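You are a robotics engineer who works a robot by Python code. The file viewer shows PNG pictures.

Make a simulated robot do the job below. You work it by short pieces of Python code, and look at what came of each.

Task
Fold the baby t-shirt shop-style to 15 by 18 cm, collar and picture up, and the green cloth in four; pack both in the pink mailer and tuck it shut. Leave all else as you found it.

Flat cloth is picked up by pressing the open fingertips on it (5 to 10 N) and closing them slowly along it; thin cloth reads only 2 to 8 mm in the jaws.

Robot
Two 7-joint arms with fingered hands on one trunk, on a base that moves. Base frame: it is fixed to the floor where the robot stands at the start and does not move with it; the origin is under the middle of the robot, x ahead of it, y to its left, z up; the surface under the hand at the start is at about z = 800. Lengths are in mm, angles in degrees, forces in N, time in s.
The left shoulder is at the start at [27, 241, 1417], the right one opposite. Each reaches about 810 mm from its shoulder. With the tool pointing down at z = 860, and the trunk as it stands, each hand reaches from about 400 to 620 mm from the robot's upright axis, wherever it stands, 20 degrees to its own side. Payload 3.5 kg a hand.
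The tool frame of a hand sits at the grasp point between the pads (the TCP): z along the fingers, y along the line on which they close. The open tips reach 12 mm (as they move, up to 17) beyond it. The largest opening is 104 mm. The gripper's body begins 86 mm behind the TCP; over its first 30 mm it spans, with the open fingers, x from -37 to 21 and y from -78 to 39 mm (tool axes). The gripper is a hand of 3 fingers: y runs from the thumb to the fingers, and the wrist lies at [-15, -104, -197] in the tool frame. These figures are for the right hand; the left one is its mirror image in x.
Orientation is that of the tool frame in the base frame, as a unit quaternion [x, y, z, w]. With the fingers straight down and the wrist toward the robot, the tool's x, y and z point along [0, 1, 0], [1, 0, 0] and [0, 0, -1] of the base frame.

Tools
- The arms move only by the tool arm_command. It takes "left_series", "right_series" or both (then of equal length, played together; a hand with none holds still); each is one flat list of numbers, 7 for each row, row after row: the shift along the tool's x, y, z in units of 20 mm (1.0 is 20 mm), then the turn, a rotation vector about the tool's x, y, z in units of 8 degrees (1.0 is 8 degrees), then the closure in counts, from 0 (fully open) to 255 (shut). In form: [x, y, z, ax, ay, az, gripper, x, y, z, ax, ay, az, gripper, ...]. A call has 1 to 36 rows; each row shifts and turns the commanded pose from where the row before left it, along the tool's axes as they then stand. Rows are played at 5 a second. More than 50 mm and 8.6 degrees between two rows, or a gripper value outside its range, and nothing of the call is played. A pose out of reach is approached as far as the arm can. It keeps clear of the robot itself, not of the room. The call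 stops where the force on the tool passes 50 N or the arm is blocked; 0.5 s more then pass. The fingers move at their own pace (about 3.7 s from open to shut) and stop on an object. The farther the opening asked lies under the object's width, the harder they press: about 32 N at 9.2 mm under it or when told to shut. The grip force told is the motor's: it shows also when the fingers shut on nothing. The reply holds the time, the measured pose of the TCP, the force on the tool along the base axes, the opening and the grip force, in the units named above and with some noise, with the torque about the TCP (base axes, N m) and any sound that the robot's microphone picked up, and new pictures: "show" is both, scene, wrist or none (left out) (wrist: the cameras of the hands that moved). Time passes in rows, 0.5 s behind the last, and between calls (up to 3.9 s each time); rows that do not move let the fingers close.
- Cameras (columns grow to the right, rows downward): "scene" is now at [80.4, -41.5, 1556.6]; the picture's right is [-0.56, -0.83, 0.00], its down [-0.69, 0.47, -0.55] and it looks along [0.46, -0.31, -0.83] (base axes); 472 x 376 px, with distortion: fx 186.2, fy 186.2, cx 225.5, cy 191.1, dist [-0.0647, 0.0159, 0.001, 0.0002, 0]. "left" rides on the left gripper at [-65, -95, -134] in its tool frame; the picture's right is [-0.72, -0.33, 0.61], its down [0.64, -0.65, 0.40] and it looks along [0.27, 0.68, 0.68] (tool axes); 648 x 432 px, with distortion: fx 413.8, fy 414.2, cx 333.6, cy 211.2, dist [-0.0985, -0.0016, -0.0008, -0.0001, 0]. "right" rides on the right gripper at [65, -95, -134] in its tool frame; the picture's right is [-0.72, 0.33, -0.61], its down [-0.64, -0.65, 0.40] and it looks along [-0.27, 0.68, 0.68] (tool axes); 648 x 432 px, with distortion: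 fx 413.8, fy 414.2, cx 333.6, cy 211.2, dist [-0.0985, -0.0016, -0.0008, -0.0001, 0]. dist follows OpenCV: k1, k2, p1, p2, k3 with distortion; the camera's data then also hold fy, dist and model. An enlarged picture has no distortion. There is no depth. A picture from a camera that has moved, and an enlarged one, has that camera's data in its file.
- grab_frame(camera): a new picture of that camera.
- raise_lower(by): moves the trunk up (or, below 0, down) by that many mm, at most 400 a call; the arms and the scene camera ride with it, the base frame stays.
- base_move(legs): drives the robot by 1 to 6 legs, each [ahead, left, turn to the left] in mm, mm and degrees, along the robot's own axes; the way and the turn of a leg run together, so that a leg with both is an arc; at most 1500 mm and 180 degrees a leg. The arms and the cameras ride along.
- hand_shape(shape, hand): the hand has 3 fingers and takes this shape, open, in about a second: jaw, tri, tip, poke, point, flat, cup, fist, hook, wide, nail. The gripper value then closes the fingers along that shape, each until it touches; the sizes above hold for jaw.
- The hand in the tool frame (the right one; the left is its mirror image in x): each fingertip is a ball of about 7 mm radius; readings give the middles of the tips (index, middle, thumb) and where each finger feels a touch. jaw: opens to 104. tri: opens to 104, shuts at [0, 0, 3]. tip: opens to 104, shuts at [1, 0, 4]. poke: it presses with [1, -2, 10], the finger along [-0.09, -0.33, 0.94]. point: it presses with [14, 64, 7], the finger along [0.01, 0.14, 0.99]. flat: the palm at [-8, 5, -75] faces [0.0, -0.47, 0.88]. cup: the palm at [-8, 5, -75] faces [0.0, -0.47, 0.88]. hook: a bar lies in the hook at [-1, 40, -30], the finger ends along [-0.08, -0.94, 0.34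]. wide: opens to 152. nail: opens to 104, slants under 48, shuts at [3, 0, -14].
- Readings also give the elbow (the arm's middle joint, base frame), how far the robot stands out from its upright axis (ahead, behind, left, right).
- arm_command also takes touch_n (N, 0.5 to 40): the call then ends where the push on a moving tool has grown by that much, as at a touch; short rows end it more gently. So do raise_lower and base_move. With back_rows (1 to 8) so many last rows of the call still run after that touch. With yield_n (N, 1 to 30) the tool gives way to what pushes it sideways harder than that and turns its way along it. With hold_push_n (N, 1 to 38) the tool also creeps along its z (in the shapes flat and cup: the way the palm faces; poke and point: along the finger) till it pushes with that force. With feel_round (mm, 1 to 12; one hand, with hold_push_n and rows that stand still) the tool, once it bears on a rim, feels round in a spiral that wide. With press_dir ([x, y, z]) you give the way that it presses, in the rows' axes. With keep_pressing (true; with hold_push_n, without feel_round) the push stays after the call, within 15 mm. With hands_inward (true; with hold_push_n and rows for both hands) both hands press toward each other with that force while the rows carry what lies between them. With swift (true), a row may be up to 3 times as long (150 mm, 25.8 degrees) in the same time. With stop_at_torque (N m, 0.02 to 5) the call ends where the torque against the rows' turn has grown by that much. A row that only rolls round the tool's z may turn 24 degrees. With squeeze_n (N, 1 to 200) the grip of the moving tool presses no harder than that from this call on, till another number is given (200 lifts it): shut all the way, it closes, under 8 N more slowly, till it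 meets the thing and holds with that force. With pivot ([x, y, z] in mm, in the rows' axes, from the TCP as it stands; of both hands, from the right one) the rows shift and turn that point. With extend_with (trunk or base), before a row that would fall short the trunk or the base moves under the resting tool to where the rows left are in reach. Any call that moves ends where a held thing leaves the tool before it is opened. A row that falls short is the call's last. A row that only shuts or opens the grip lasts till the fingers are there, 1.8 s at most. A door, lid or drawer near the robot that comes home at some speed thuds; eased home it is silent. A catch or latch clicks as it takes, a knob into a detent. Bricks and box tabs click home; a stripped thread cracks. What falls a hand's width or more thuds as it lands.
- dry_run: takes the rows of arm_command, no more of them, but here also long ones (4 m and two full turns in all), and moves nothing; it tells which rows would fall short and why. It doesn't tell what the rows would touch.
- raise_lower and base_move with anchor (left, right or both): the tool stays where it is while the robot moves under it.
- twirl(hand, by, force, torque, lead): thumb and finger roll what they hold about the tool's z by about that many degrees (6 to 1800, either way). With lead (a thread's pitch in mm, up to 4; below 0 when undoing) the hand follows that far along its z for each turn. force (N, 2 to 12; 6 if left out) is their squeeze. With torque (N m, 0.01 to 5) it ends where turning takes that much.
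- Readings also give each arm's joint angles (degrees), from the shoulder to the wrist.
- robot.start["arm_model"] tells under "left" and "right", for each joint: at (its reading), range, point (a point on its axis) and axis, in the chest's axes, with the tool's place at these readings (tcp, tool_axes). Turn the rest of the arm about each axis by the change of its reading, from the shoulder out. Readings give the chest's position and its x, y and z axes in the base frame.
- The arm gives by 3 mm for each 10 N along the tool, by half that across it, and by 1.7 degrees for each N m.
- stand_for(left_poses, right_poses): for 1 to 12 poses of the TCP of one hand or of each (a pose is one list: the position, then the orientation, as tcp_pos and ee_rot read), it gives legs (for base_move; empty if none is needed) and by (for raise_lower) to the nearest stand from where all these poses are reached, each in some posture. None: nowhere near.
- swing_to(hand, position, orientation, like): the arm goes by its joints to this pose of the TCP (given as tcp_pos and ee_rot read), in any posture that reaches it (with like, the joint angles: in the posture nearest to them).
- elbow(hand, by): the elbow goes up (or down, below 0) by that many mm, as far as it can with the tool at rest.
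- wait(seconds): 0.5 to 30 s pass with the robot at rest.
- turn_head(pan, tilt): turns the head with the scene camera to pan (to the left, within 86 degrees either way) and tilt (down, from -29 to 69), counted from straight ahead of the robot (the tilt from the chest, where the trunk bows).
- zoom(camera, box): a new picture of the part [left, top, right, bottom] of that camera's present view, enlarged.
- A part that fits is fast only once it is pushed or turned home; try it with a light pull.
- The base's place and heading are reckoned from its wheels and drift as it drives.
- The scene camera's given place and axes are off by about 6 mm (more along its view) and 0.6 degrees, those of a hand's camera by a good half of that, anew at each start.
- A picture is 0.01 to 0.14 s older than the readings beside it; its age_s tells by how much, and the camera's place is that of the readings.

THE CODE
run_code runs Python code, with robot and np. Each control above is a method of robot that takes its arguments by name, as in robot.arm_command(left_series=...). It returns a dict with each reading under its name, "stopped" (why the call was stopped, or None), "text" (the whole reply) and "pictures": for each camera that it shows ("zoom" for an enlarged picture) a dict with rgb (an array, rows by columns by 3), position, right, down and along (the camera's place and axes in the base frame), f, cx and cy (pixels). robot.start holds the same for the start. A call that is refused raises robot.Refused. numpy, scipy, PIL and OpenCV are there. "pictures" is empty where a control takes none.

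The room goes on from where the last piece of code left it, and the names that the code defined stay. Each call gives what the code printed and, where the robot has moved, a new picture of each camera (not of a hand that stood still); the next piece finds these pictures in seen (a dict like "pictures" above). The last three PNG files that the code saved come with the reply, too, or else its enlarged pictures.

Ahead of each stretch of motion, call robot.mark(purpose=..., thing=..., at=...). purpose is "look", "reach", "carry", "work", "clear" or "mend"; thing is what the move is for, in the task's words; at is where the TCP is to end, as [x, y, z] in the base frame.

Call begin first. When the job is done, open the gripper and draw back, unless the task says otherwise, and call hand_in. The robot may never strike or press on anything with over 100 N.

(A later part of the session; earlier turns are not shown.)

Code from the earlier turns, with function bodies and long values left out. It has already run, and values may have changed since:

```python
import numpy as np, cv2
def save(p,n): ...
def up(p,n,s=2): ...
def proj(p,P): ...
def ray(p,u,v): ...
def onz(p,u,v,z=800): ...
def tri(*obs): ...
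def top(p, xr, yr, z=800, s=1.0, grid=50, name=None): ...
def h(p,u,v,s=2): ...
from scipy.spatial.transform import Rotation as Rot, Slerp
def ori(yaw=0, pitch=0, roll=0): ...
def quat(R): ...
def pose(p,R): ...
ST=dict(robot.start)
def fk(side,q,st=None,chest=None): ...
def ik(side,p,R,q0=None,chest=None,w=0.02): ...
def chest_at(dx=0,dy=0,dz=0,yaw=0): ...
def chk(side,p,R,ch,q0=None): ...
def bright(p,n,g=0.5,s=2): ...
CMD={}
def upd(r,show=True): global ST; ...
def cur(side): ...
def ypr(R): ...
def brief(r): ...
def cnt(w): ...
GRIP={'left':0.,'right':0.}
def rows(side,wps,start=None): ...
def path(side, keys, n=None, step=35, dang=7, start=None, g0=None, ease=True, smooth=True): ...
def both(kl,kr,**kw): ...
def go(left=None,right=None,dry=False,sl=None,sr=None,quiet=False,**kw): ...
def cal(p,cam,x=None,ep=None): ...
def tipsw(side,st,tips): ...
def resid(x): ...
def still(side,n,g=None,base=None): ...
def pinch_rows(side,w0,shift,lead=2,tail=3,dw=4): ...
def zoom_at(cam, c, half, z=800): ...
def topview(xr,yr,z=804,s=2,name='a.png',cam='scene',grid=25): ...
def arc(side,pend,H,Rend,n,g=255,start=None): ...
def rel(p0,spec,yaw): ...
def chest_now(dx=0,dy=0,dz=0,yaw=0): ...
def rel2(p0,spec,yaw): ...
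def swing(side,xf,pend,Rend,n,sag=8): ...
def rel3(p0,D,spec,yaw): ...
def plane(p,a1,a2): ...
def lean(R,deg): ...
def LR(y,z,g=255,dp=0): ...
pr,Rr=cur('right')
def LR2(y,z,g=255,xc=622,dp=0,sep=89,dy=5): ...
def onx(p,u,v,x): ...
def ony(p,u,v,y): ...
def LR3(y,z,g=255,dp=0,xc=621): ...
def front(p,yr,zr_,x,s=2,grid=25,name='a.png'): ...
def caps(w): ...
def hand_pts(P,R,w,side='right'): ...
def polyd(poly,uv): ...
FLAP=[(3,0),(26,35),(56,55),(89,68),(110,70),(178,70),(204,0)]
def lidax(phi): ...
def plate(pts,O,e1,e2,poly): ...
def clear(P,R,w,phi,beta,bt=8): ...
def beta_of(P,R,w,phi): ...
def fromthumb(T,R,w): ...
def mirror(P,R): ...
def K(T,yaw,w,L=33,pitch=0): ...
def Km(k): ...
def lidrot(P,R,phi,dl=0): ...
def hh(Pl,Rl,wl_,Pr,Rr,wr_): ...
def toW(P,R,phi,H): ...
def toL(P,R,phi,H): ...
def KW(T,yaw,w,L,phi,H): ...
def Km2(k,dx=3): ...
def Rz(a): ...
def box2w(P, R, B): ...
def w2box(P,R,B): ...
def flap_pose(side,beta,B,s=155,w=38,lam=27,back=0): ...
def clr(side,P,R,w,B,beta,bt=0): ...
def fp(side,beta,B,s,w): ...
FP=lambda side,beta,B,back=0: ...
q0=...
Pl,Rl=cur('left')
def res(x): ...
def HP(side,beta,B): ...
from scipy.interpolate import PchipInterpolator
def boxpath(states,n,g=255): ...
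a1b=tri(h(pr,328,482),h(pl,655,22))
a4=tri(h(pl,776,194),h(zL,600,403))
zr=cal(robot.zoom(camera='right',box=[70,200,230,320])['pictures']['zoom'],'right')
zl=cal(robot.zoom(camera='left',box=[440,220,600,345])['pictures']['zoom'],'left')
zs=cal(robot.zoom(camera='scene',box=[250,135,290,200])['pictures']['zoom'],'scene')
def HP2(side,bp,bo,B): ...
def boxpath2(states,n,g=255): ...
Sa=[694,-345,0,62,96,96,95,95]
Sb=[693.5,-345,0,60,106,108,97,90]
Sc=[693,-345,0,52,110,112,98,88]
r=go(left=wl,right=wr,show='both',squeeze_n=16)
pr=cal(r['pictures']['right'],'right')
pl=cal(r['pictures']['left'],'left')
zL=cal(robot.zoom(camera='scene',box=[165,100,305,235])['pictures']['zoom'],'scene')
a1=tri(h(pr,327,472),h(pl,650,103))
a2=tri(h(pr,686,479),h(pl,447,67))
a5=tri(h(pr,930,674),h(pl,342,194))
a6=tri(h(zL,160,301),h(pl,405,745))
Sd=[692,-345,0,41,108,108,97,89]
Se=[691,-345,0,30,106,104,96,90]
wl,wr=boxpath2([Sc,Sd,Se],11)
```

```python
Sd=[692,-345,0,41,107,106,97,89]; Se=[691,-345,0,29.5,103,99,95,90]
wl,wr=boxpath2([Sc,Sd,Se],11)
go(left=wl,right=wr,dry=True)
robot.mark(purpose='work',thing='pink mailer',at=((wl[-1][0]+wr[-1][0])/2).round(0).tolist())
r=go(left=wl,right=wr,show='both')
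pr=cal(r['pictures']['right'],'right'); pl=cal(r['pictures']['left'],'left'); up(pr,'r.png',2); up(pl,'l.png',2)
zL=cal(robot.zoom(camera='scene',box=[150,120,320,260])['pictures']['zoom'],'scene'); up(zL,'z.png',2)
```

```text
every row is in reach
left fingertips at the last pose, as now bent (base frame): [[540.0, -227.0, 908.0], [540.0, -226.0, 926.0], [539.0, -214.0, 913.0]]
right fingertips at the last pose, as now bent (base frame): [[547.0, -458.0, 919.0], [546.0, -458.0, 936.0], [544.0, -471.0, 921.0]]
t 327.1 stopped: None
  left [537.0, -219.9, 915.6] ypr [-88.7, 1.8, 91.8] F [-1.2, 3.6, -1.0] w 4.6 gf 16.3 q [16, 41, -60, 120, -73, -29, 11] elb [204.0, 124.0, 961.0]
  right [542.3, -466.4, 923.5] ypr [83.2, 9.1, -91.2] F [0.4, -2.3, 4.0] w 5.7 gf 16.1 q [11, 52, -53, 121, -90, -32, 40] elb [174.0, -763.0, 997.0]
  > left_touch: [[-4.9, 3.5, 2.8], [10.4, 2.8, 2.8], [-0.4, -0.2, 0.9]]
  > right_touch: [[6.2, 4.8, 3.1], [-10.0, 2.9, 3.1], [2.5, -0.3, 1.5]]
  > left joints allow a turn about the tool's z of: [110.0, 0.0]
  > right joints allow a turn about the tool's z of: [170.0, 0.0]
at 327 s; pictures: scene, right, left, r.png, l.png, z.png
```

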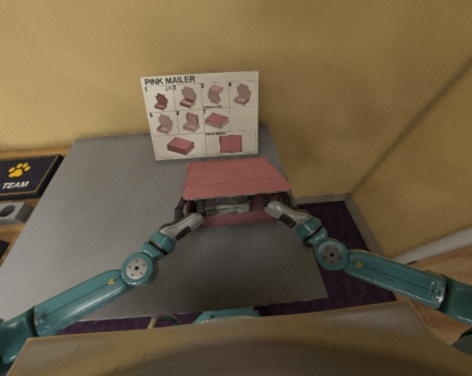

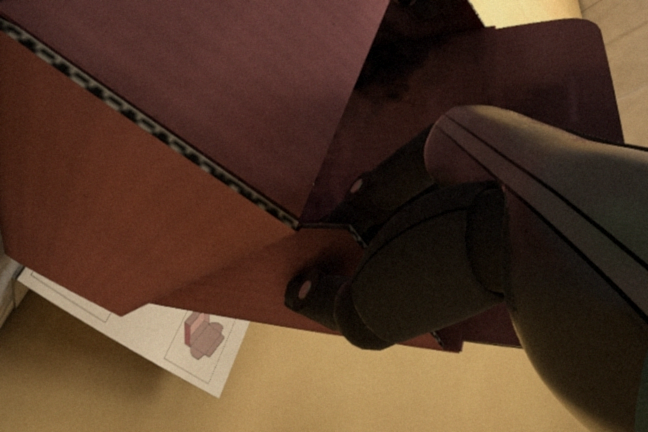

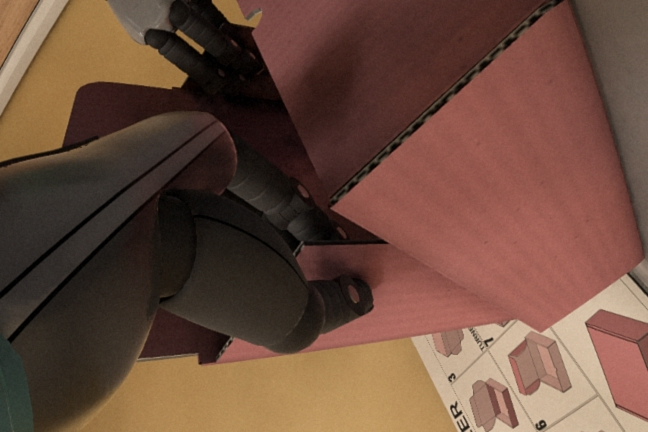

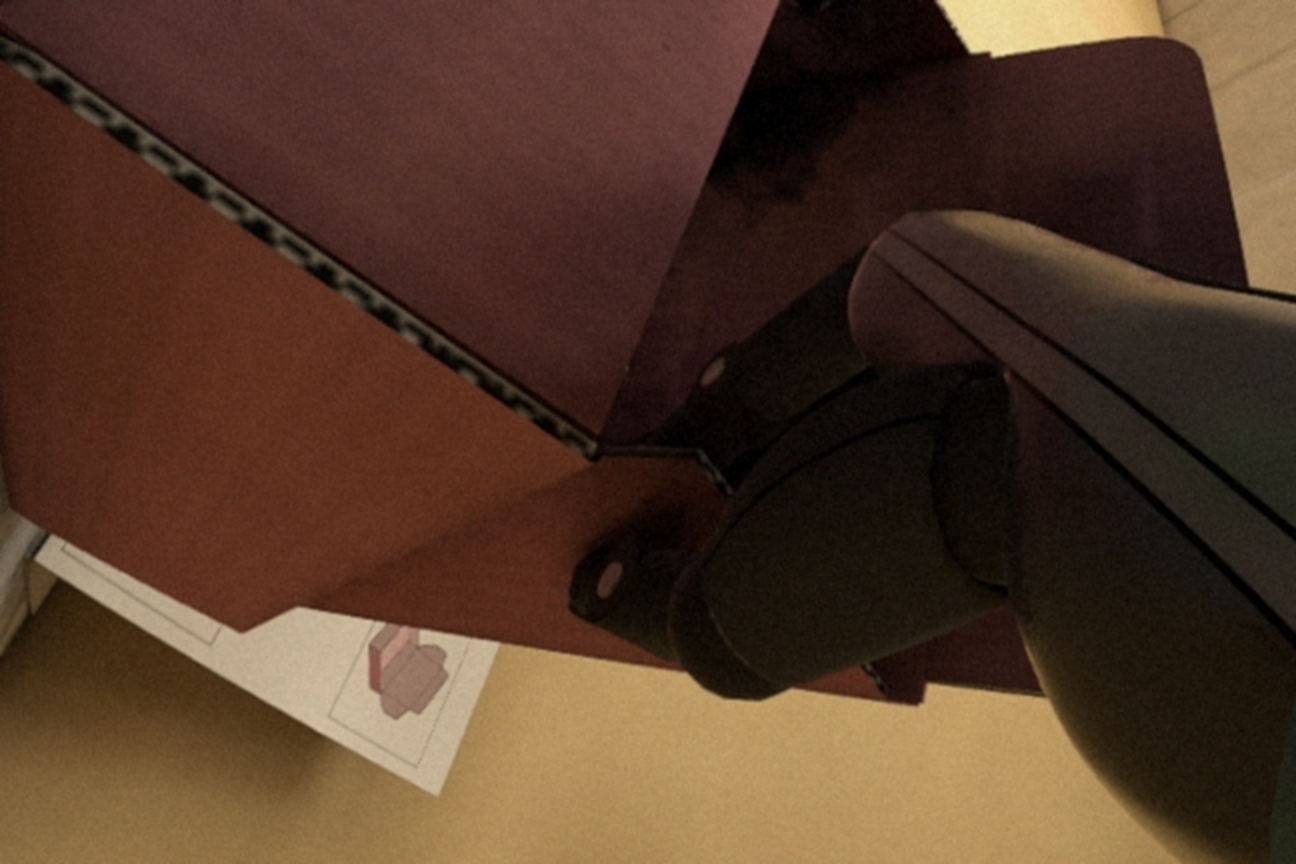

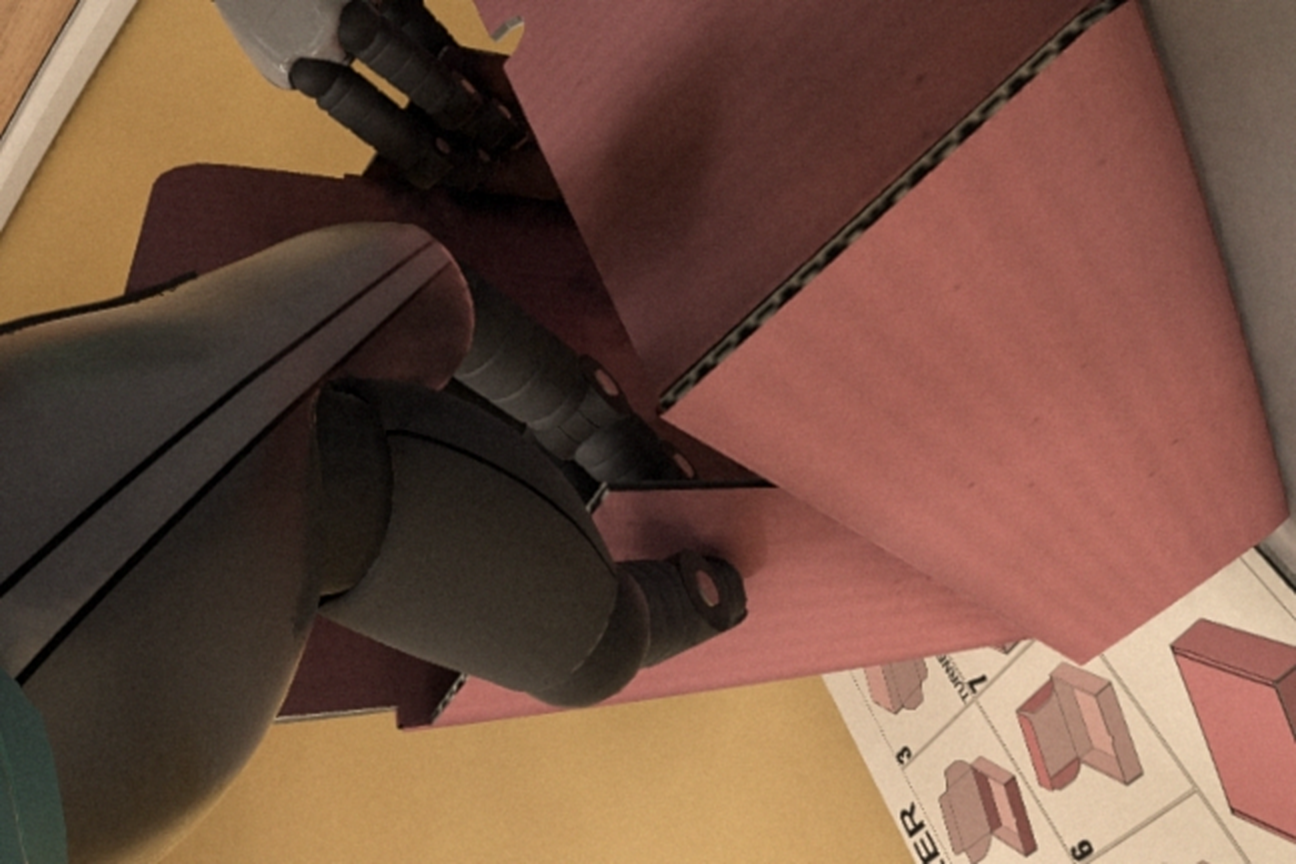

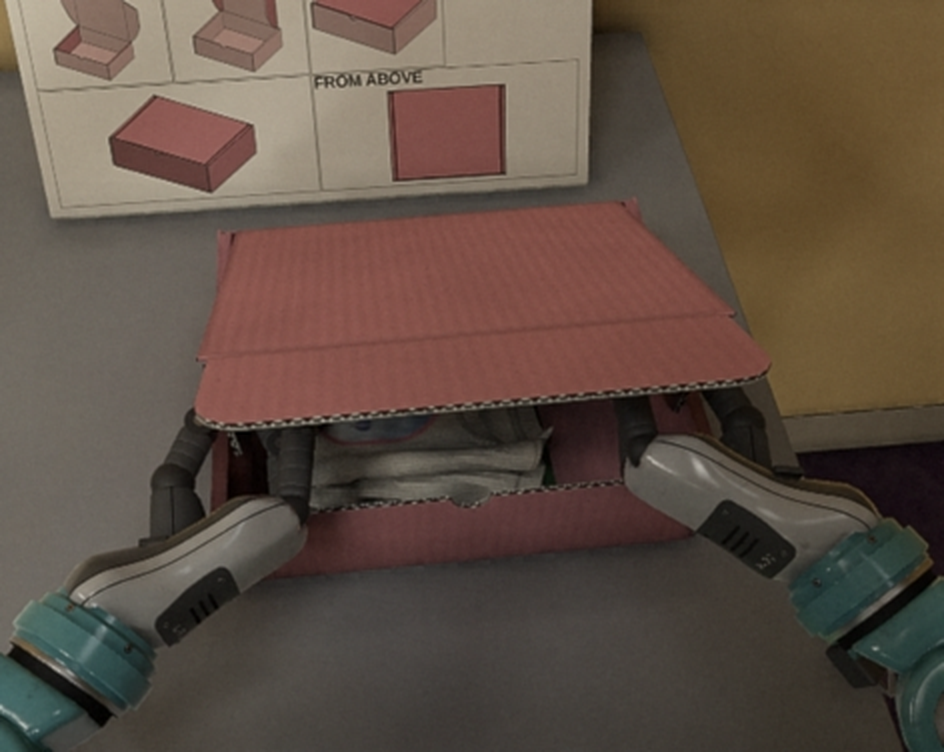

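```python
print('crease R',tri(h(zL,735,315),h(pr,922,702),h(pl,345,176)))
print('crease L',tri(h(zL,198,359),h(pl,399,727),h(pr,990,53)))
print('tuck corner R',tri(h(zL,768,374),h(pl,160,175)),'L',tri(h(zL,198,422),h(pr,1192,48)))
print('back R',tri(h(zL,637,199),h(pr,245,632)),'back L',tri(h(zL,219,232),h(pl,1084,663)))
print('hinge',[onz(*h(zL,u,v),882).round(1) for u,v in ((233,233),(621,202))])
print('notch',tri(h(zL,448,497),h(pl,505,66)), 'rim',[onz(*h(zL,u,v),881).round(1) for u,v in ((315,511),(620,482))])
print('front R corner ray',onz(*h(pr,598,455),881).round(1),'front L',onz(*h(pl,662,412),881).round(1))
print(ST['left_joint angles'],ST['right_joint angles'],ST['left_torque'],ST['right_torque'])
```

```text
crease R (array([ 510.9, -473.3,  981.2]), array([0.8, 0.4, 0.9]))
crease L (array([ 509.4, -218.1,  982.2]), array([1.2, 0.6, 1.1]))
tuck corner R (array([ 449.9, -460.3, 1017.7]), array([0.6, 0.6])) L (array([ 448.9, -228.5, 1019.9]), array([1.9, 1.9]))
back R (array([ 695.1, -484.1,  879.1]), array([0.5, 0.5])) back L (array([ 695.6, -203.5,  876.7]), array([0.5, 0.5]))
hinge [array([ 688.1, -214.2,  882. ]), array([ 690.8, -472.3,  882. ])]
notch (array([ 480.9, -333.7,  878.1]), array([0.6, 0.6])) rim [array([ 478.4, -261.8,  881. ]), array([ 480.1, -426.9,  881. ])]
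front R corner ray [ 482.6 -483.6  881. ] front L [ 484.5 -210.1  881. ]
[16.5, 41.4, -60.1, 120.2, -73.2, -28.8, 11.1] [10.6, 52.3, -52.6, 120.9, -90.0, -32.0, 40.0] [-0.27, -0.53, -0.31] [-0.25, 0.68, 0.1]
at 327 s; pictures: none, as the robot has not moved
```

```python
HXn,HZn,YCn=693.,879.,-345.
def lid_pt(s,phi,off=0):
    d,n=lidax(phi); return np.array([HXn,0,HZn])+s*d-off*n
def brace(phi,yf=-328,rho=48,zf=863,gapx=0,lift=0):
    # left hand: fingers behind the back wall, thumb on the lid
    F=np.array([695.5+7+gapx,0,zf+lift*0.])
    ss=np.linspace(60,130,141); T=np.array([lid_pt(s,phi,1.5+7.5+lift) for s in ss])
    sep=118.
    i=np.argmin(abs(np.linalg.norm(T-F,axis=1)-sep)); T=T[i]
    yv=(F-T)/np.linalg.norm(F-T); z0=np.array([yv[2],0,-yv[0]]); a=np.radians(rho)
    zv=z0*np.cos(a)+np.array([0,-1.,0])*np.sin(a); R=np.array([np.cross(yv,zv),yv,zv]).T
    return T+[0,yf,0]-R@np.array([0,-59,2.]),R
def tipsW(P,R,side='left'):
    return [(P+R@np.array(t)).round(1).tolist() for t in ([-5.9,57.7,2.5],[11.2,59.9,3.7],[0.1,-59,2.])]
ch=chest_now()
for rho in (30,40,50,60):
    P,R=brace(29.4,rho=rho); print(rho,tipsW(P,R)); print('  ',chk('left',P.round(0),R,ch,q0=[75,10,-65,60,80,-60,-30]))
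```

```text
30 [[703.0, -333.4, 865.8], [698.8, -319.2, 856.9], [609.8, -327.9, 936.1]]
   left [ 657. -327.  901.] q=[77.0, 3.0, -66.0, 45.0, 78.0, -75.0, 53.0] err=0.0,0.0 elbow=[439.0, -68.0, 1105.0] wrist=[676.0, -216.0, 1094.0]
40 [[703.6, -332.8, 866.5], [697.9, -320.5, 855.8], [609.8, -327.9, 936.1]]
   left [ 657. -327.  901.] q=[72.0, 10.0, -62.0, 54.0, 78.0, -69.0, 60.0] err=0.0,0.0 elbow=[429.0, -34.0, 1081.0] wrist=[663.0, -188.0, 1077.0]
50 [[704.0, -332.2, 867.1], [697.2, -322.1, 854.9], [609.8, -327.9, 936.1]]
   left [ 657. -326.  901.] q=[66.0, 14.0, -59.0, 62.0, 78.0, -63.0, 65.0] err=0.0,0.0 elbow=[414.0, -9.0, 1057.0] wrist=[647.0, -165.0, 1056.0]
60 [[704.4, -331.4, 867.7], [696.6, -323.9, 854.2], [609.8, -328.0, 936.1]]
   left [ 657. -326.  900.] q=[60.0, 17.0, -54.0, 68.0, 78.0, -56.0, 69.0] err=0.0,0.0 elbow=[395.0, 7.0, 1031.0] wrist=[628.0, -148.0, 1032.0]
at 327 s; pictures: none, as the robot has not moved
```

```python
import inspect
from PIL import Image
for cam in ['scene','left','right']:
    r=robot.grab_frame(camera=cam)
    p=r['pictures'][cam]
    globals()['pic_'+cam]=p
    im=Image.fromarray(p['rgb'])
    s=2 if cam=='scene' else 1.5
    im.resize((int(im.width*s),int(im.height*s)),Image.LANCZOS).save(f'now_{cam}.png')
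print(r['text'])
print(CMD, GRIP)
```

```text
taken
{'left': (array([ 536.65922042, -219.82002998,  916.37179285]), array([[-0.03229042,  0.02339671,  0.99920465],
       [ 0.03043588, -0.99923932,  0.02438109],
       [ 0.99901501,  0.03119895,  0.03155376]])), 'right': (array([ 541.67907546, -466.43185415,  923.28203979]), array([[ 0.03229761,  0.11192728,  0.9931914 ],
       [ 0.15660318,  0.98086944, -0.11563124],
       [-0.98713338,  0.15927155,  0.01415157]]))} {'left': 255, 'right': 255}
at 327 s; pictures: now_scene.png, now_left.png, now_right.png
```

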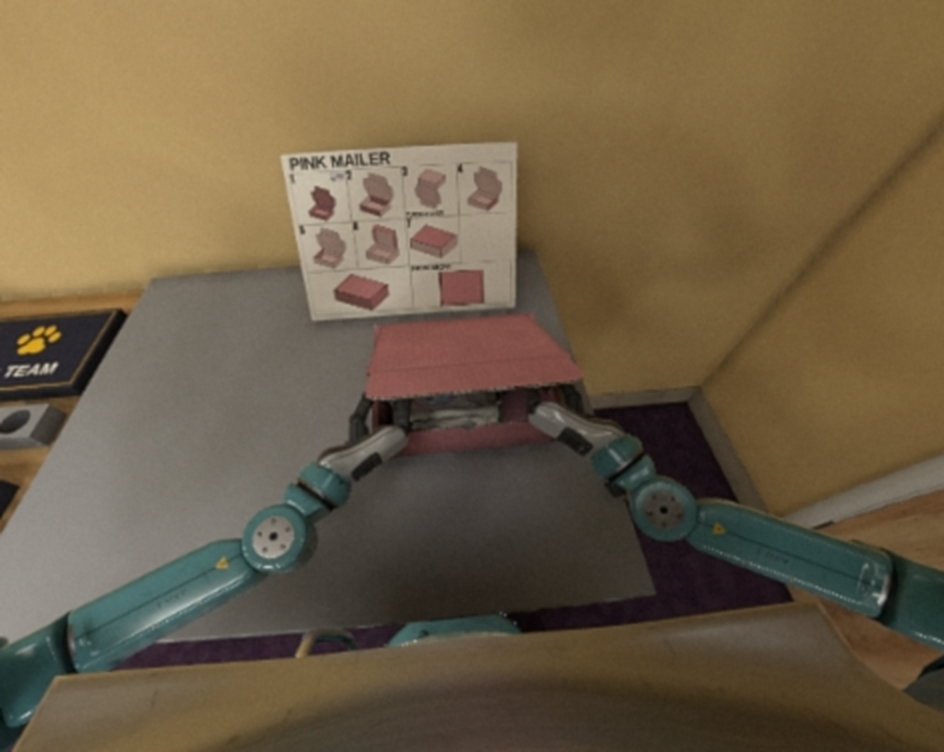

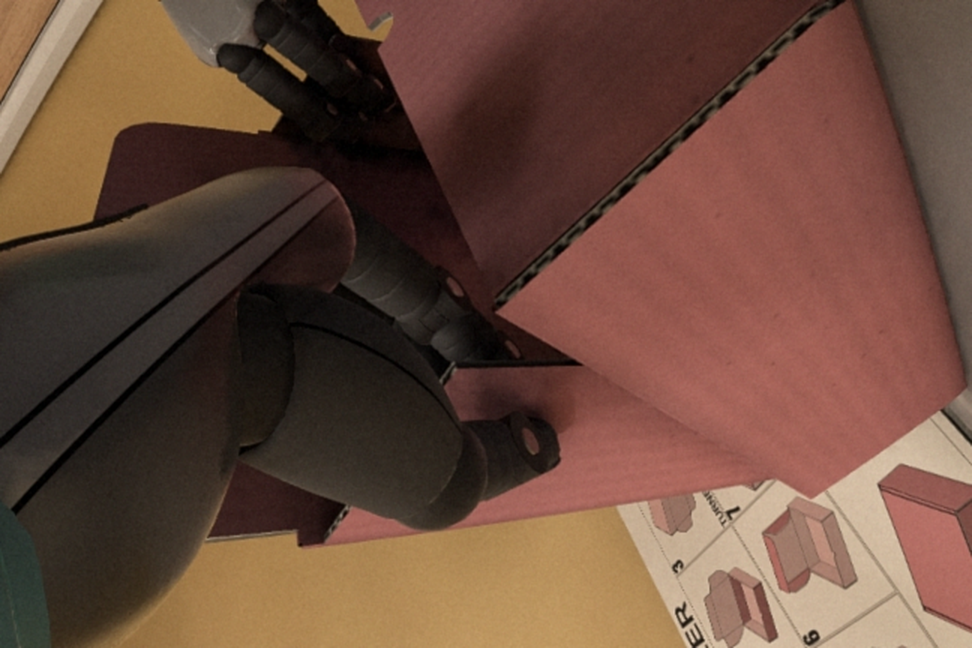

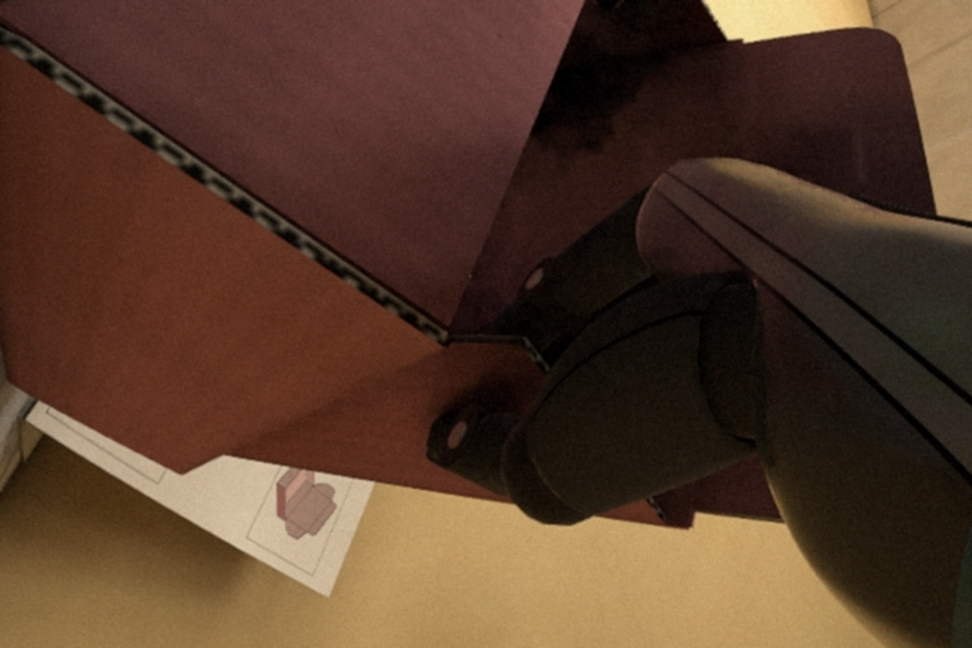

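```python
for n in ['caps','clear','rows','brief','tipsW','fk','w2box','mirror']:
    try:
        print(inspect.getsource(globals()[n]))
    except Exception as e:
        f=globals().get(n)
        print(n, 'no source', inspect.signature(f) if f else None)
print(ST)
print(HXn,HZn)
z=robot.zoom(camera='scene',box=[135,65,265,165])
up(z['pictures']['zoom'],'sheet.png',2)
```

```text
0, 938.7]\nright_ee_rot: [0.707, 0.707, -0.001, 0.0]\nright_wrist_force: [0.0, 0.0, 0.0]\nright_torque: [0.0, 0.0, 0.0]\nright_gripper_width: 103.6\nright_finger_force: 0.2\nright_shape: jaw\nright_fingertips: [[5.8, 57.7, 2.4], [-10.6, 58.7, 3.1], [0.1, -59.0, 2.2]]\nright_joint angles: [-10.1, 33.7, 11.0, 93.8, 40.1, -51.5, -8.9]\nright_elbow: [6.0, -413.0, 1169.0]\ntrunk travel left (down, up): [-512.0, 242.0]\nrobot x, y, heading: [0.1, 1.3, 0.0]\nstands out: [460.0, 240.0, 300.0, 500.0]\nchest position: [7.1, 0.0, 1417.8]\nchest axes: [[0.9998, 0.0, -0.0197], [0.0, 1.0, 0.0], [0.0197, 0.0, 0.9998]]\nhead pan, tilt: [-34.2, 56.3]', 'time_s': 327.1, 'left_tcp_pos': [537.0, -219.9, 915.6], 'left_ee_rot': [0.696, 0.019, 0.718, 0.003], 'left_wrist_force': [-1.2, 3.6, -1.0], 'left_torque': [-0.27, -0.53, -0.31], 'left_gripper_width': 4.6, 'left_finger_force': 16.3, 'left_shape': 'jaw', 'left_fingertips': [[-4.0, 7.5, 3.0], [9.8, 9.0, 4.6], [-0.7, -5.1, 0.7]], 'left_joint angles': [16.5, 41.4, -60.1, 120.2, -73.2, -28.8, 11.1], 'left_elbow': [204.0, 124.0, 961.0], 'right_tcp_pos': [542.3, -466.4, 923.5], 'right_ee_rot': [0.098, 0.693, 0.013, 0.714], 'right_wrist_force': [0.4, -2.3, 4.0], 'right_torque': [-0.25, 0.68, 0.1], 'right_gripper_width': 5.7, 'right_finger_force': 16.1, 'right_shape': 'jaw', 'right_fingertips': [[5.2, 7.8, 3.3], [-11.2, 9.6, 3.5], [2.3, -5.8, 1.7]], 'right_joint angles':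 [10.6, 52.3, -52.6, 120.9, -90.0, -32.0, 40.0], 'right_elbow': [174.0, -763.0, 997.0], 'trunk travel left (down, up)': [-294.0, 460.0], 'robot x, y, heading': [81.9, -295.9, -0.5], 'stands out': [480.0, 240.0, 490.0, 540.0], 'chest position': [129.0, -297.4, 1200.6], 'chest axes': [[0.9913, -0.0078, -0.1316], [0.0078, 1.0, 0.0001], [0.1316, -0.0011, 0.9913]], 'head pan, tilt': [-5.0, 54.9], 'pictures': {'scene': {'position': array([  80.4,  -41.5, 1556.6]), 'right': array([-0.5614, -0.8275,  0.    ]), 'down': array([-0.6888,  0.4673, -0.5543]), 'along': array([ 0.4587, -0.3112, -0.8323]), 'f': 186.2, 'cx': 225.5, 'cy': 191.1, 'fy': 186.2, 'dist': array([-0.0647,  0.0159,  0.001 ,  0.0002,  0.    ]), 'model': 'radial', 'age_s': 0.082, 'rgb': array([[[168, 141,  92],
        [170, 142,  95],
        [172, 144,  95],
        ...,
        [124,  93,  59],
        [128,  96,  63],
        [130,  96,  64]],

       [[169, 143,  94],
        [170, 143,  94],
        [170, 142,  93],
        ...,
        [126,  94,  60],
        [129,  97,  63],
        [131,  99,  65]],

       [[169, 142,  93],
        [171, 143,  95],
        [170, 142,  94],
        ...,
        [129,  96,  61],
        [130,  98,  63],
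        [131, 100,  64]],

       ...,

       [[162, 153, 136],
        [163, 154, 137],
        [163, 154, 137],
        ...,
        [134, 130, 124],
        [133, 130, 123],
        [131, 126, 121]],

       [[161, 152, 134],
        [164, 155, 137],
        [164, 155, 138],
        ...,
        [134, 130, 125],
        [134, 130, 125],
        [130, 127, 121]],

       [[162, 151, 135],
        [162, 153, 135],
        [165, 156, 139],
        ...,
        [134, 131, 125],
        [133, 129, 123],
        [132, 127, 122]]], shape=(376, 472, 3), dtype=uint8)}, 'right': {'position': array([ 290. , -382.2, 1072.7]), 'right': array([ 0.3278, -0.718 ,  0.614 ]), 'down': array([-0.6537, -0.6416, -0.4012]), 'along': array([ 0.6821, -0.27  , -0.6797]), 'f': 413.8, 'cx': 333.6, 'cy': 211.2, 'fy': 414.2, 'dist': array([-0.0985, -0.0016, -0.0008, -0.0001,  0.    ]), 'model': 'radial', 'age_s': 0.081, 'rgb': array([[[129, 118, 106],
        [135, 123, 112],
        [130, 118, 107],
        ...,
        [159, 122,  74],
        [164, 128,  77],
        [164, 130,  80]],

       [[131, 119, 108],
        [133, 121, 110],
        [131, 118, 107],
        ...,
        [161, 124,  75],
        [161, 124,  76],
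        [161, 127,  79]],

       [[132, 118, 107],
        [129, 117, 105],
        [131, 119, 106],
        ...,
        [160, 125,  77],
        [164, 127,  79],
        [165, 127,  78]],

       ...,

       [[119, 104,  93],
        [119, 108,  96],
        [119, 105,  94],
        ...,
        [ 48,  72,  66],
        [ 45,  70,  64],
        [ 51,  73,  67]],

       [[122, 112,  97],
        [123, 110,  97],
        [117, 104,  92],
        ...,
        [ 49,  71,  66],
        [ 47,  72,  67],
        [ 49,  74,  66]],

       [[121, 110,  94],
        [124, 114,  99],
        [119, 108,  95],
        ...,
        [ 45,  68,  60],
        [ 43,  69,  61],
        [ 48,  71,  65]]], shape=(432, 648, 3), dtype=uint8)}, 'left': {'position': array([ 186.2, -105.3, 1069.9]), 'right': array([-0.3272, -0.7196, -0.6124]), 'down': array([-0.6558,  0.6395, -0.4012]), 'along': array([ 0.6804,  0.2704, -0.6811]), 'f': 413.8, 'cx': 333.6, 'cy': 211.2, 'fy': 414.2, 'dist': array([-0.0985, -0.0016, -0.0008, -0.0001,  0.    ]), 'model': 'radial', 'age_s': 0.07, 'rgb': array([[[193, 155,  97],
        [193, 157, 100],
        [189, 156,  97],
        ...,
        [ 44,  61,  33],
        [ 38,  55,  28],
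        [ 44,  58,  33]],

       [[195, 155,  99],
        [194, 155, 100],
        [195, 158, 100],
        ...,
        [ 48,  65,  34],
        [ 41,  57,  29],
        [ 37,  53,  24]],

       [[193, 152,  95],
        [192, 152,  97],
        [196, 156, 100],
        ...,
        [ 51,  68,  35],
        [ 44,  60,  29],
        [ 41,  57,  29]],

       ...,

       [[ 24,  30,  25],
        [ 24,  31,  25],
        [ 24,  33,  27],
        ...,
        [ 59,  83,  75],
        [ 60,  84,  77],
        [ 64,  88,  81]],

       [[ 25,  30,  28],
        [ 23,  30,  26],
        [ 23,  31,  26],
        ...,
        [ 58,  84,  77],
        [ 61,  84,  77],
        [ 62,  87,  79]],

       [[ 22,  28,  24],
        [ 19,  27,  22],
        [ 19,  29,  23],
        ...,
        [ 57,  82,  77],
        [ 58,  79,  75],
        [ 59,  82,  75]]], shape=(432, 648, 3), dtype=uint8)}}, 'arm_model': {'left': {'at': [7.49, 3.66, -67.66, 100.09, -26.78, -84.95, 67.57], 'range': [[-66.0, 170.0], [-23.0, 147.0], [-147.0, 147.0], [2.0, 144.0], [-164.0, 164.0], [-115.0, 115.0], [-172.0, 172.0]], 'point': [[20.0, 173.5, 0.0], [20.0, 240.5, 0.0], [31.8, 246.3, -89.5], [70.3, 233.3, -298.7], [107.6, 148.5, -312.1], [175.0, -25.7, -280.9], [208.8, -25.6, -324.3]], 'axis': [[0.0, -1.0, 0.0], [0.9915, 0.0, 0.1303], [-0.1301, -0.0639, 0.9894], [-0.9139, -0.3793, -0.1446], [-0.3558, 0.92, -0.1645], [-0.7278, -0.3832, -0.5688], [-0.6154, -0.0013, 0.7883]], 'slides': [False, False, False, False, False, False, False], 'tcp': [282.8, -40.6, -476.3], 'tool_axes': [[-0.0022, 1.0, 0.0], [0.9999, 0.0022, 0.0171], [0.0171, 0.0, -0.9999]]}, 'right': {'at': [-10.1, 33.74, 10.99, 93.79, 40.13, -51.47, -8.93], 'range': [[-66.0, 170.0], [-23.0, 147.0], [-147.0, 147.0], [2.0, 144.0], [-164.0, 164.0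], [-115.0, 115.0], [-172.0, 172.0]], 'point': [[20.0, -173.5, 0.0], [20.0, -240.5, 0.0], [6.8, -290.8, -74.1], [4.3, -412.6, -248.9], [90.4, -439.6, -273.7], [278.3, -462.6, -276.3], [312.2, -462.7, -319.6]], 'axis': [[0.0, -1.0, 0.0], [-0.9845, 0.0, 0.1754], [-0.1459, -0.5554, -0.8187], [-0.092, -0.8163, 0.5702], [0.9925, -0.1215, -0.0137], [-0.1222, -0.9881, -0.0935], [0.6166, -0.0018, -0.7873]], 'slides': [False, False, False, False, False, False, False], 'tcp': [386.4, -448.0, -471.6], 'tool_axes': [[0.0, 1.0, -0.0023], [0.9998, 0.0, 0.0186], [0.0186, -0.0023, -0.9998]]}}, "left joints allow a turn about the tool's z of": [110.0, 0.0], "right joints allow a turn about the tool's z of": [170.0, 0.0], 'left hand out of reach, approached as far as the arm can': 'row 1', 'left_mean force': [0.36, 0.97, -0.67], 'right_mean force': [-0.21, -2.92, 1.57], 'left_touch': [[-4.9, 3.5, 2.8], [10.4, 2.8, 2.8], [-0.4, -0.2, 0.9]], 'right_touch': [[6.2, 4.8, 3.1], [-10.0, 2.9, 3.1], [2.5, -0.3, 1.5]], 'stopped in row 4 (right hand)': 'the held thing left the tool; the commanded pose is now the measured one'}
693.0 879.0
at 327 s; pictures: sheet.png
```

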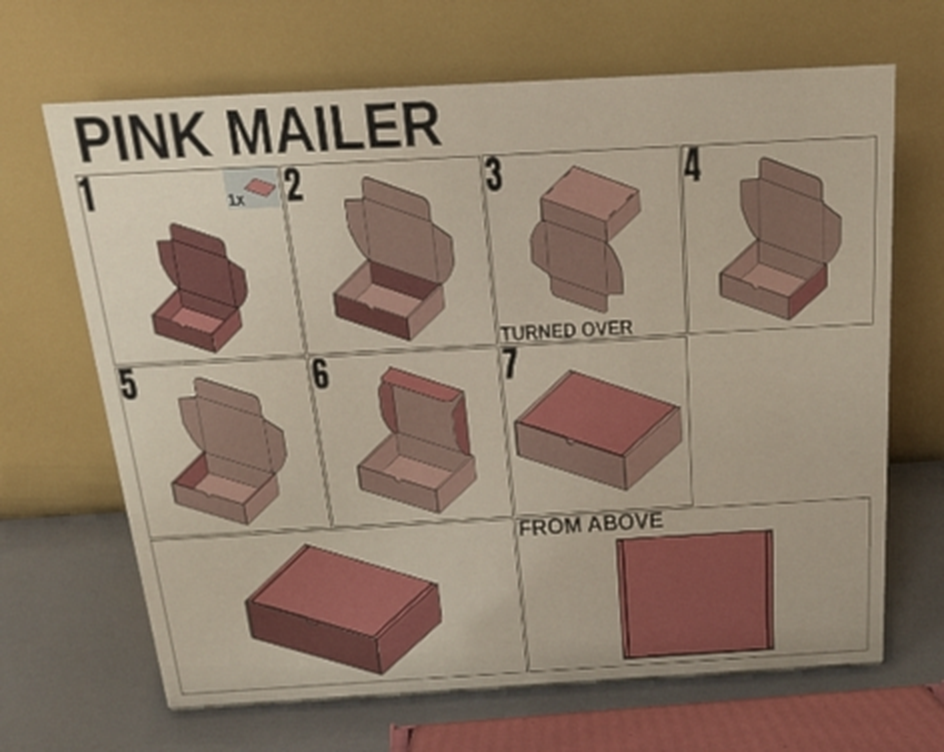

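```python
from scipy.spatial import cKDTree
def grid(O,a,b,na,nb): return (np.array(O,float)[None,None]+np.linspace(0,1,na)[:,None,None]*np.array(a,float)+np.linspace(0,1,nb)[None,:,None]*np.array(b,float)).reshape(-1,3)
from matplotlib.path import Path as MP
def boxcloud(phi,bt,hx=693.,yc=-345.):
    d,n=lidax(phi); H=np.array([hx,yc,879.]); Y=np.array([0,1.,0]); C={}
    C['lid']=grid(H-127*Y,210*d,254*Y,71,86)
    b=np.radians(bt); t=d*np.cos(b)+n*np.sin(b)
    C['tuck']=grid(H+210*d-123*Y,74*t,246*Y,26,83)
    g=grid([0,0,0],[210,0,0],[0,80,0],71,28)[:,:2]; g=g[MP(FLAP).contains_points(g)]
    C['flap']=np.vstack([H+g[:,:1]*d+g[:,1:]*n+s*127*Y for s in(1,-1)])
    C['front']=grid([hx-211.5,yc-140,800],[0,280,0],[0,0,79],94,27)
    C['back']=grid([hx+1,yc-140,800],[0,280,0],[0,0,79],94,27)
    C['side']=np.vstack([grid([hx-212,yc+s*o,800],[213,0,0],[0,0,79],72,27) for s in(1,-1) for o in(131,135,139)])
    C['sheet']=grid([795,-479,800],[0,423,0],[20,0,300],60,40)
    return {k:cKDTree(v) for k,v in C.items()}
def gap(side,P,R,w,C,parts=None):
    pts=hand_pts(P,R,w,side); X=np.array([p[1] for p in pts]); r=np.array([p[2] for p in pts]); o={}
    for k,T in C.items():
        dd=T.query(X)[0]-r-1.5; i=dd.argmin(); o[k]=(int(round(dd[i])),pts[i][0])
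    i=(X[:,2]-r).argmin(); o['table']=(int(X[i,2]-r[i]-800),pts[i][0])
    return o
print(FLAP)
C0=boxcloud(29.4,0)
Pl,Rl=CMD['left']; Pr,Rr=CMD['right']
print(gap('left',Pl,Rl,5,C0)); print(gap('right',Pr,Rr,5,C0))
ch=chest_now()
for rho in (35,45,55):
    Pb,Rb=brace(29.4,-335,rho,863,5)
    print(rho,Pb.round(1),tipsW(Pb,Rb),gap('left',Pb,Rb,104,C0)); print(chk('left',Pb.round(0),Rb,ch,[68,12,-60,58,78,-66,62]))
Pb,Rb=brace(29.4,-335,45,863,5)
q1=ik('left',Pb,Rb,[68,12,-60,58,78,-66,62],chest=ch)[0]; q0=np.array(ST['left_joint angles'])
prev=None
for s in np.linspace(0,1,11):
    t,Rt,_=fk('left',q0+(q1-q0)*s,chest=ch)
    print(round(s,1),t.round(0),Rt[:,1].round(2),Rt[:,2].round(2),0 if prev is None else round(np.degrees(Rot.from_matrix(prev.T@Rt).magnitude()),1)); prev=Rt
```

```text
Traceback (most recent call last):
  File "code160", line 4, in <module>
    from matplotlib.path import Path as MP
ModuleNotFoundError: No module named 'matplotlib'
at 327 s; pictures: none, as the robot has not moved
```

```python
import cv2
def boxcloud(phi,bt,hx=693.,yc=-345.):
    d,n=lidax(phi); H=np.array([hx,yc,879.]); Y=np.array([0,1.,0]); C={}
    C['lid']=grid(H-127*Y,210*d,254*Y,71,86)
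    b=np.radians(bt); t=d*np.cos(b)+n*np.sin(b)
    C['tuck']=grid(H+210*d-123*Y,74*t,246*Y,26,83)
    g=grid([0,0,0],[210,0,0],[0,80,0],71,28)[:,:2]; poly=np.array(FLAP,np.float32)
    g=g[[cv2.pointPolygonTest(poly,(float(a),float(b_)),False)>=0 for a,b_ in g]]
    C['flap']=np.vstack([H+g[:,:1]*d+g[:,1:]*n+s*127*Y for s in(1,-1)])
    C['front']=grid([hx-211.5,yc-140,800],[0,280,0],[0,0,79],94,27)
    C['back']=grid([hx+1,yc-140,800],[0,280,0],[0,0,79],94,27)
    C['side']=np.vstack([grid([hx-212,yc+s*o,800],[213,0,0],[0,0,79],72,27) for s in(1,-1) for o in(131,135,139)])
    C['sheet']=grid([795,-479,800],[0,423,0],[20,0,300],60,40)
    return {k:cKDTree(v) for k,v in C.items()}
def gap(side,P,R,w,C,parts=None):
    pts=hand_pts(P,R,w,side); X=np.array([p[1] for p in pts]); r=np.array([p[2] for p in pts]); o={}
    for k,T in C.items():
        dd=T.query(X)[0]-r-1.5; i=dd.argmin(); o[k]=(int(round(dd[i])),pts[i][0])
    i=(X[:,2]-r).argmin(); o['table']=(int(X[i,2]-r[i]-800),pts[i][0])
    return o
print(FLAP)
C0=boxcloud(29.4,0)
Pl,Rl=CMD['left']; Pr,Rr=CMD['right']
print(gap('left',Pl,Rl,5,C0)); print(gap('right',Pr,Rr,5,C0))
ch=chest_now()
for rho in (35,45,55):
    Pb,Rb=brace(29.4,-335,rho,863,5)
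    print(rho,Pb.round(1),tipsW(Pb,Rb),gap('left',Pb,Rb,104,C0)); print(chk('left',Pb.round(0),Rb,ch,[68,12,-60,58,78,-66,62]))
Pb,Rb=brace(29.4,-335,45,863,5)
q1=ik('left',Pb,Rb,[68,12,-60,58,78,-66,62],chest=ch)[0]; q0=np.array(ST['left_joint angles'])
prev=None
for s in np.linspace(0,1,11):
    t,Rt,_=fk('left',q0+(q1-q0)*s,chest=ch)
    print(round(s,1),t.round(0),Rt[:,1].round(2),Rt[:,2].round(2),0 if prev is None else round(np.degrees(Rot.from_matrix(prev.T@Rt).magnitude()),1)); prev=Rt
```

```text
[(3, 0), (26, 35), (56, 55), (89, 68), (110, 70), (178, 70), (204, 0)]
{'lid': (24, 'mid'), 'tuck': (41, 'mid'), 'flap': (0, 'th'), 'front': (16, 'idx'), 'back': (147, 'idx'), 'side': (25, 'th'), 'sheet': (252, 'idx'), 'table': (24, 'cam')}
{'lid': (14, 'mid'), 'tuck': (31, 'mid'), 'flap': (-4, 'th'), 'front': (24, 'th'), 'back': (144, 'idx'), 'side': (24, 'th'), 'sheet': (247, 'idx'), 'table': (22, 'cam')}
35 [ 661.4 -333.9  899.9] [[708.2, -340.1, 866.2], [703.5, -326.8, 856.3], [613.3, -334.9, 934.2]] {'lid': (0, 'th'), 'tuck': (104, 'th'), 'flap': (61, 'body'), 'front': (133, 'th'), 'back': (0, 'mid'), 'side': (64, 'body'), 'sheet': (58, 'body'), 'table': (49, 'mid')}
left [ 661. -334.  900.] q=[75.0, 5.0, -63.0, 48.0, 76.0, -71.0, 56.0] err=0.0,0.0 elbow=[435.0, -57.0, 1092.0] wrist=[670.0, -208.0, 1085.0]
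45 [ 661.3 -333.6  899.8] [[708.7, -339.5, 866.9], [702.7, -328.3, 855.2], [613.3, -334.9, 934.2]] {'lid': (0, 'th'), 'tuck': (104, 'th'), 'flap': (44, 'body'), 'front': (133, 'th'), 'back': (-1, 'mid'), 'side': (46, 'body'), 'sheet': (64, 'body'), 'table': (48, 'mid')}
left [ 661. -334.  900.] q=[69.0, 11.0, -60.0, 57.0, 77.0, -65.0, 62.0] err=0.0,0.0 elbow=[423.0, -28.0, 1068.0] wrist=[655.0, -184.0, 1066.0]
55 [ 661.1 -333.4  899.5] [[709.2, -338.8, 867.4], [702.1, -330.0, 854.4], [613.3, -334.9, 934.1]] {'lid': (0, 'th'), 'tuck': (98, 'wrist'), 'flap': (26, 'body'), 'front': (133, 'th'), 'back': (-1, 'mid'), 'side': (30, 'body'), 'sheet': (66, 'idx'), 'table': (47, 'mid')}
left [ 661. -333.  900.] q=[64.0, 15.0, -57.0, 64.0, 77.0, -59.0, 67.0] err=0.0,0.0 elbow=[407.0, -6.0, 1044.0] wrist=[638.0, -163.0, 1043.0]
0.0 [ 537. -220.  916.] [ 0.02 -1.    0.03] [1.   0.02 0.03] 0
0.1 [ 579. -205.  880.] [ 0.16 -0.97  0.18] [ 0.97  0.13 -0.2 ] 17.4
0.2 [ 613. -193.  848.] [ 0.34 -0.9   0.28] [ 0.88  0.19 -0.43] 17.6
0.3 [ 640. -187.  820.] [ 0.52 -0.78  0.34] [ 0.74  0.21 -0.64] 17.7
0.4 [ 658. -187.  798.] [ 0.7  -0.63  0.34] [ 0.55  0.18 -0.81] 17.8
0.5 [ 668. -195.  785.] [ 0.84 -0.46  0.27] [ 0.35  0.09 -0.93] 17.8
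0.6 [ 673. -211.  783.] [ 0.94 -0.29  0.15] [ 0.15 -0.04 -0.99] 17.7
0.7 [ 673. -235.  792.] [ 0.99 -0.15 -0.01] [-0.04 -0.21 -0.98] 17.6
0.8 [ 671. -265.  814.] [ 0.98 -0.04 -0.21] [-0.21 -0.39 -0.9 ] 17.3
0.9 [ 666. -298.  850.] [ 0.91  0.01 -0.41] [-0.34 -0.56 -0.76] 17.0
1.0 [ 661. -333.  899.] [ 0.8  0.  -0.6] [-0.43 -0.71 -0.56] 16.7
at 327 s; pictures: none, as the robot has not moved
```

```python
Pb,Rb=brace(29.4,-335,45,863,5)
q0=np.array(ST['left_joint angles']); q1=ik('left',Pb,Rb,[68,12,-60,58,78,-66,62],chest=ch)[0]
Pl,Rl=cur('left')
def Rs_(s):
    if s<=0: return Rl
    if s>=1: return Rb
    return fk('left',q0+(q1-q0)*s,chest=ch)[1]
wd=lambda g:104*(1-g/255.)
A=[(Pl,Rl,cnt(28))]+path('left',[([500,-220,918],Rl,cnt(28)),([478,-213,921],Rl,cnt(28)),([470,-185,930],Rs_(.04),cnt(28)),([478,-158,948],Rs_(.12),cnt(28))],n=8,start=(Pl,Rl),g0=cnt(28),ease=False)
Bk=[([525,-150,990],Rs_(.32),cnt(45)),([590,-185,1015],Rs_(.52),cnt(75)),([655,-255,1005],Rs_(.75),cnt(104)),([672,-312,965],Rs_(.93),0),(Pb+[6,2,36],Rb,0)]
B_=path('left',Bk,n=26,start=A[-1][:2],g0=cnt(28))
Pr,Rr=cur('right'); q=q0; prev=(Pl,Rl)
for P,R,g in A+B_:
    G=gap('left',P,R,wd(g),C0); k=min(G,key=lambda k:G[k][0])
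    q,e,a=ik('left',P,R,q,chest=ch)
    print(np.round(P).astype(int),int(wd(g)),k,G[k],'hh',hh(P,R,wd(g),Pr,Rr,5)[0],q.round().astype(int).tolist(),e,round(np.linalg.norm(P-prev[0])),round(np.degrees(Rot.from_matrix(prev[1].T@R).magnitude()),1)); prev=(P,R)
go(left=A+B_,dry=True);
```

```text
[ 537 -220  916] 27 flap (11, 'th') hh 156 [17, 41, -60, 120, -73, -29, 11] 0.0 0 0.0
[ 516 -220  917] 27 flap (11, 'th') hh 156 [14, 43, -61, 123, -74, -31, 10] 0.0 21 0.0
[ 496 -220  918] 27 flap (13, 'th') hh 153 [11, 44, -62, 126, -76, -32, 9] 0.0 20 0.0
[ 477 -212  921] 27 flap (20, 'idx') hh 159 [9, 46, -62, 129, -79, -34, 10] 0.0 20 0.3
[ 471 -195  926] 27 flap (21, 'idx') hh 176 [7, 49, -61, 132, -76, -36, 12] 0.0 19 4.1
[ 470 -181  932] 27 flap (27, 'idx') hh 190 [6, 52, -60, 136, -72, -38, 12] 0.0 15 4.1
[ 471 -170  937] 27 flap (33, 'idx') hh 200 [6, 54, -59, 138, -67, -40, 12] 0.0 12 4.1
[ 473 -162  943] 27 flap (36, 'idx') hh 208 [6, 55, -58, 141, -61, -42, 12] 0.0 10 4.1
[ 478 -158  948] 27 tuck (33, 'mid') hh 213 [9, 56, -58, 142, -56, -44, 12] 1.4 9 4.1
[ 482 -156  953] 29 tuck (29, 'mid') hh 216 [14, 56, -62, 142, -55, -48, 16] 5.6 7 3.8
[ 487 -154  959] 31 tuck (26, 'mid') hh 219 [23, 58, -70, 142, -53, -53, 22] 10.2 8 4.2
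[ 493 -152  965] 34 tuck (23, 'idx') hh 221 [36, 58, -82, 142, -50, -60, 28] 15.1 9 4.7
[ 500 -151  971] 36 tuck (19, 'idx') hh 223 [53, 57, -96, 142, -45, -67, 36] 20.4 9 5.1
[ 507 -150  978] 39 tuck (17, 'body') hh 227 [71, 54, -111, 142, -38, -74, 46] 25.8 10 5.5
[ 515 -150  984] 41 tuck (23, 'body') hh 231 [89, 49, -123, 142, -26, -78, 57] 30.6 10 5.8
[ 525 -150  990] 44 lid (35, 'idx') hh 238 [103, 46, -126, 142, -8, -76, 65] 29.7 11 6.2
[ 535 -152  996] 50 lid (46, 'idx') hh 244 [110, 46, -125, 142, 4, -73, 69] 19.5 12 6.5
[ 548 -157 1002] 55 lid (54, 'idx') hh 246 [112, 46, -123, 142, 11, -72, 72] 6.1 15 6.7
[ 561 -165 1008] 61 tuck (58, 'cam') hh 247 [113, 46, -119, 140, 19, -70, 75] 0.0 16 6.9
[ 575 -174 1013] 67 tuck (57, 'cam') hh 243 [114, 44, -116, 135, 27, -67, 76] 0.0 17 7.1
[ 588 -183 1015] 73 lid (56, 'th') hh 240 [114, 42, -113, 129, 35, -64, 78] 0.0 16 7.2
[ 601 -193 1015] 79 lid (50, 'th') hh 240 [114, 40, -111, 124, 42, -61, 78] 0.0 16 7.3
[ 614 -205 1014] 84 lid (46, 'th') hh 241 [113, 38, -109, 117, 50, -58, 78] 0.0 18 7.3
[ 627 -217 1012] 89 lid (45, 'th') hh 233 [112, 36, -108, 110, 57, -56, 77] 0.0 18 7.2
[ 639 -231 1010] 94 lid (48, 'th') hh 221 [110, 33, -106, 104, 64, -55, 76] 0.0 18 7.1
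[ 649 -244 1007] 99 lid (53, 'th') hh 208 [108, 30, -104, 98, 70, -54, 75] 0.0 16 6.9
[ 656 -256 1005] 104 lid (57, 'th') hh 197 [106, 28, -102, 92, 76, -53, 74] 0.0 14 6.7
[ 661 -268 1000] 104 lid (59, 'th') hh 187 [104, 26, -100, 87, 81, -53, 72] 0.0 14 6.5
[ 665 -280  993] 104 lid (60, 'th') hh 178 [102, 24, -99, 81, 86, -53, 71] 0.0 14 6.2
[ 669 -291  985] 104 lid (59, 'th') hh 169 [99, 22, -97, 76, 90, -53, 69] 0.0 14 5.8
[ 671 -301  976] 104 lid (56, 'th') hh 160 [96, 20, -95, 72, 94, -53, 68] 0.0 14 5.5
[ 672 -310  967] 104 back (49, 'mid') hh 152 [94, 19, -94, 68, 97, -53, 67] 0.0 13 5.1
[ 671 -318  957] 104 lid (37, 'mid') hh 144 [92, 17, -92, 64, 100, -53, 66] 0.0 12 4.6
[ 670 -325  946] 104 lid (23, 'mid') hh 136 [89, 16, -91, 61, 103, -53, 65] 0.0 13 4.2
[ 667 -332  936] 104 back (10, 'mid') hh 129 [87, 15, -90, 58, 105, -53, 64] 0.0 13 3.8
left hand would fall short: row 11, 12, 13, 14, 15, 16, 17, 18, 19 (row 11: joint 4 at its end (1 is at the shoulder); short by 9.0 mm and 4.0 degrees; another posture of the arm reaches the last pose; with extend_with the robot looks for a place from which the rows are in reach)
left fingertips at the last pose, as now bent (base frame): [[674.0, -337.0, 931.0], [668.0, -328.0, 922.0], [663.0, -333.0, 938.0]]
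at 327 s; pictures: scene
```

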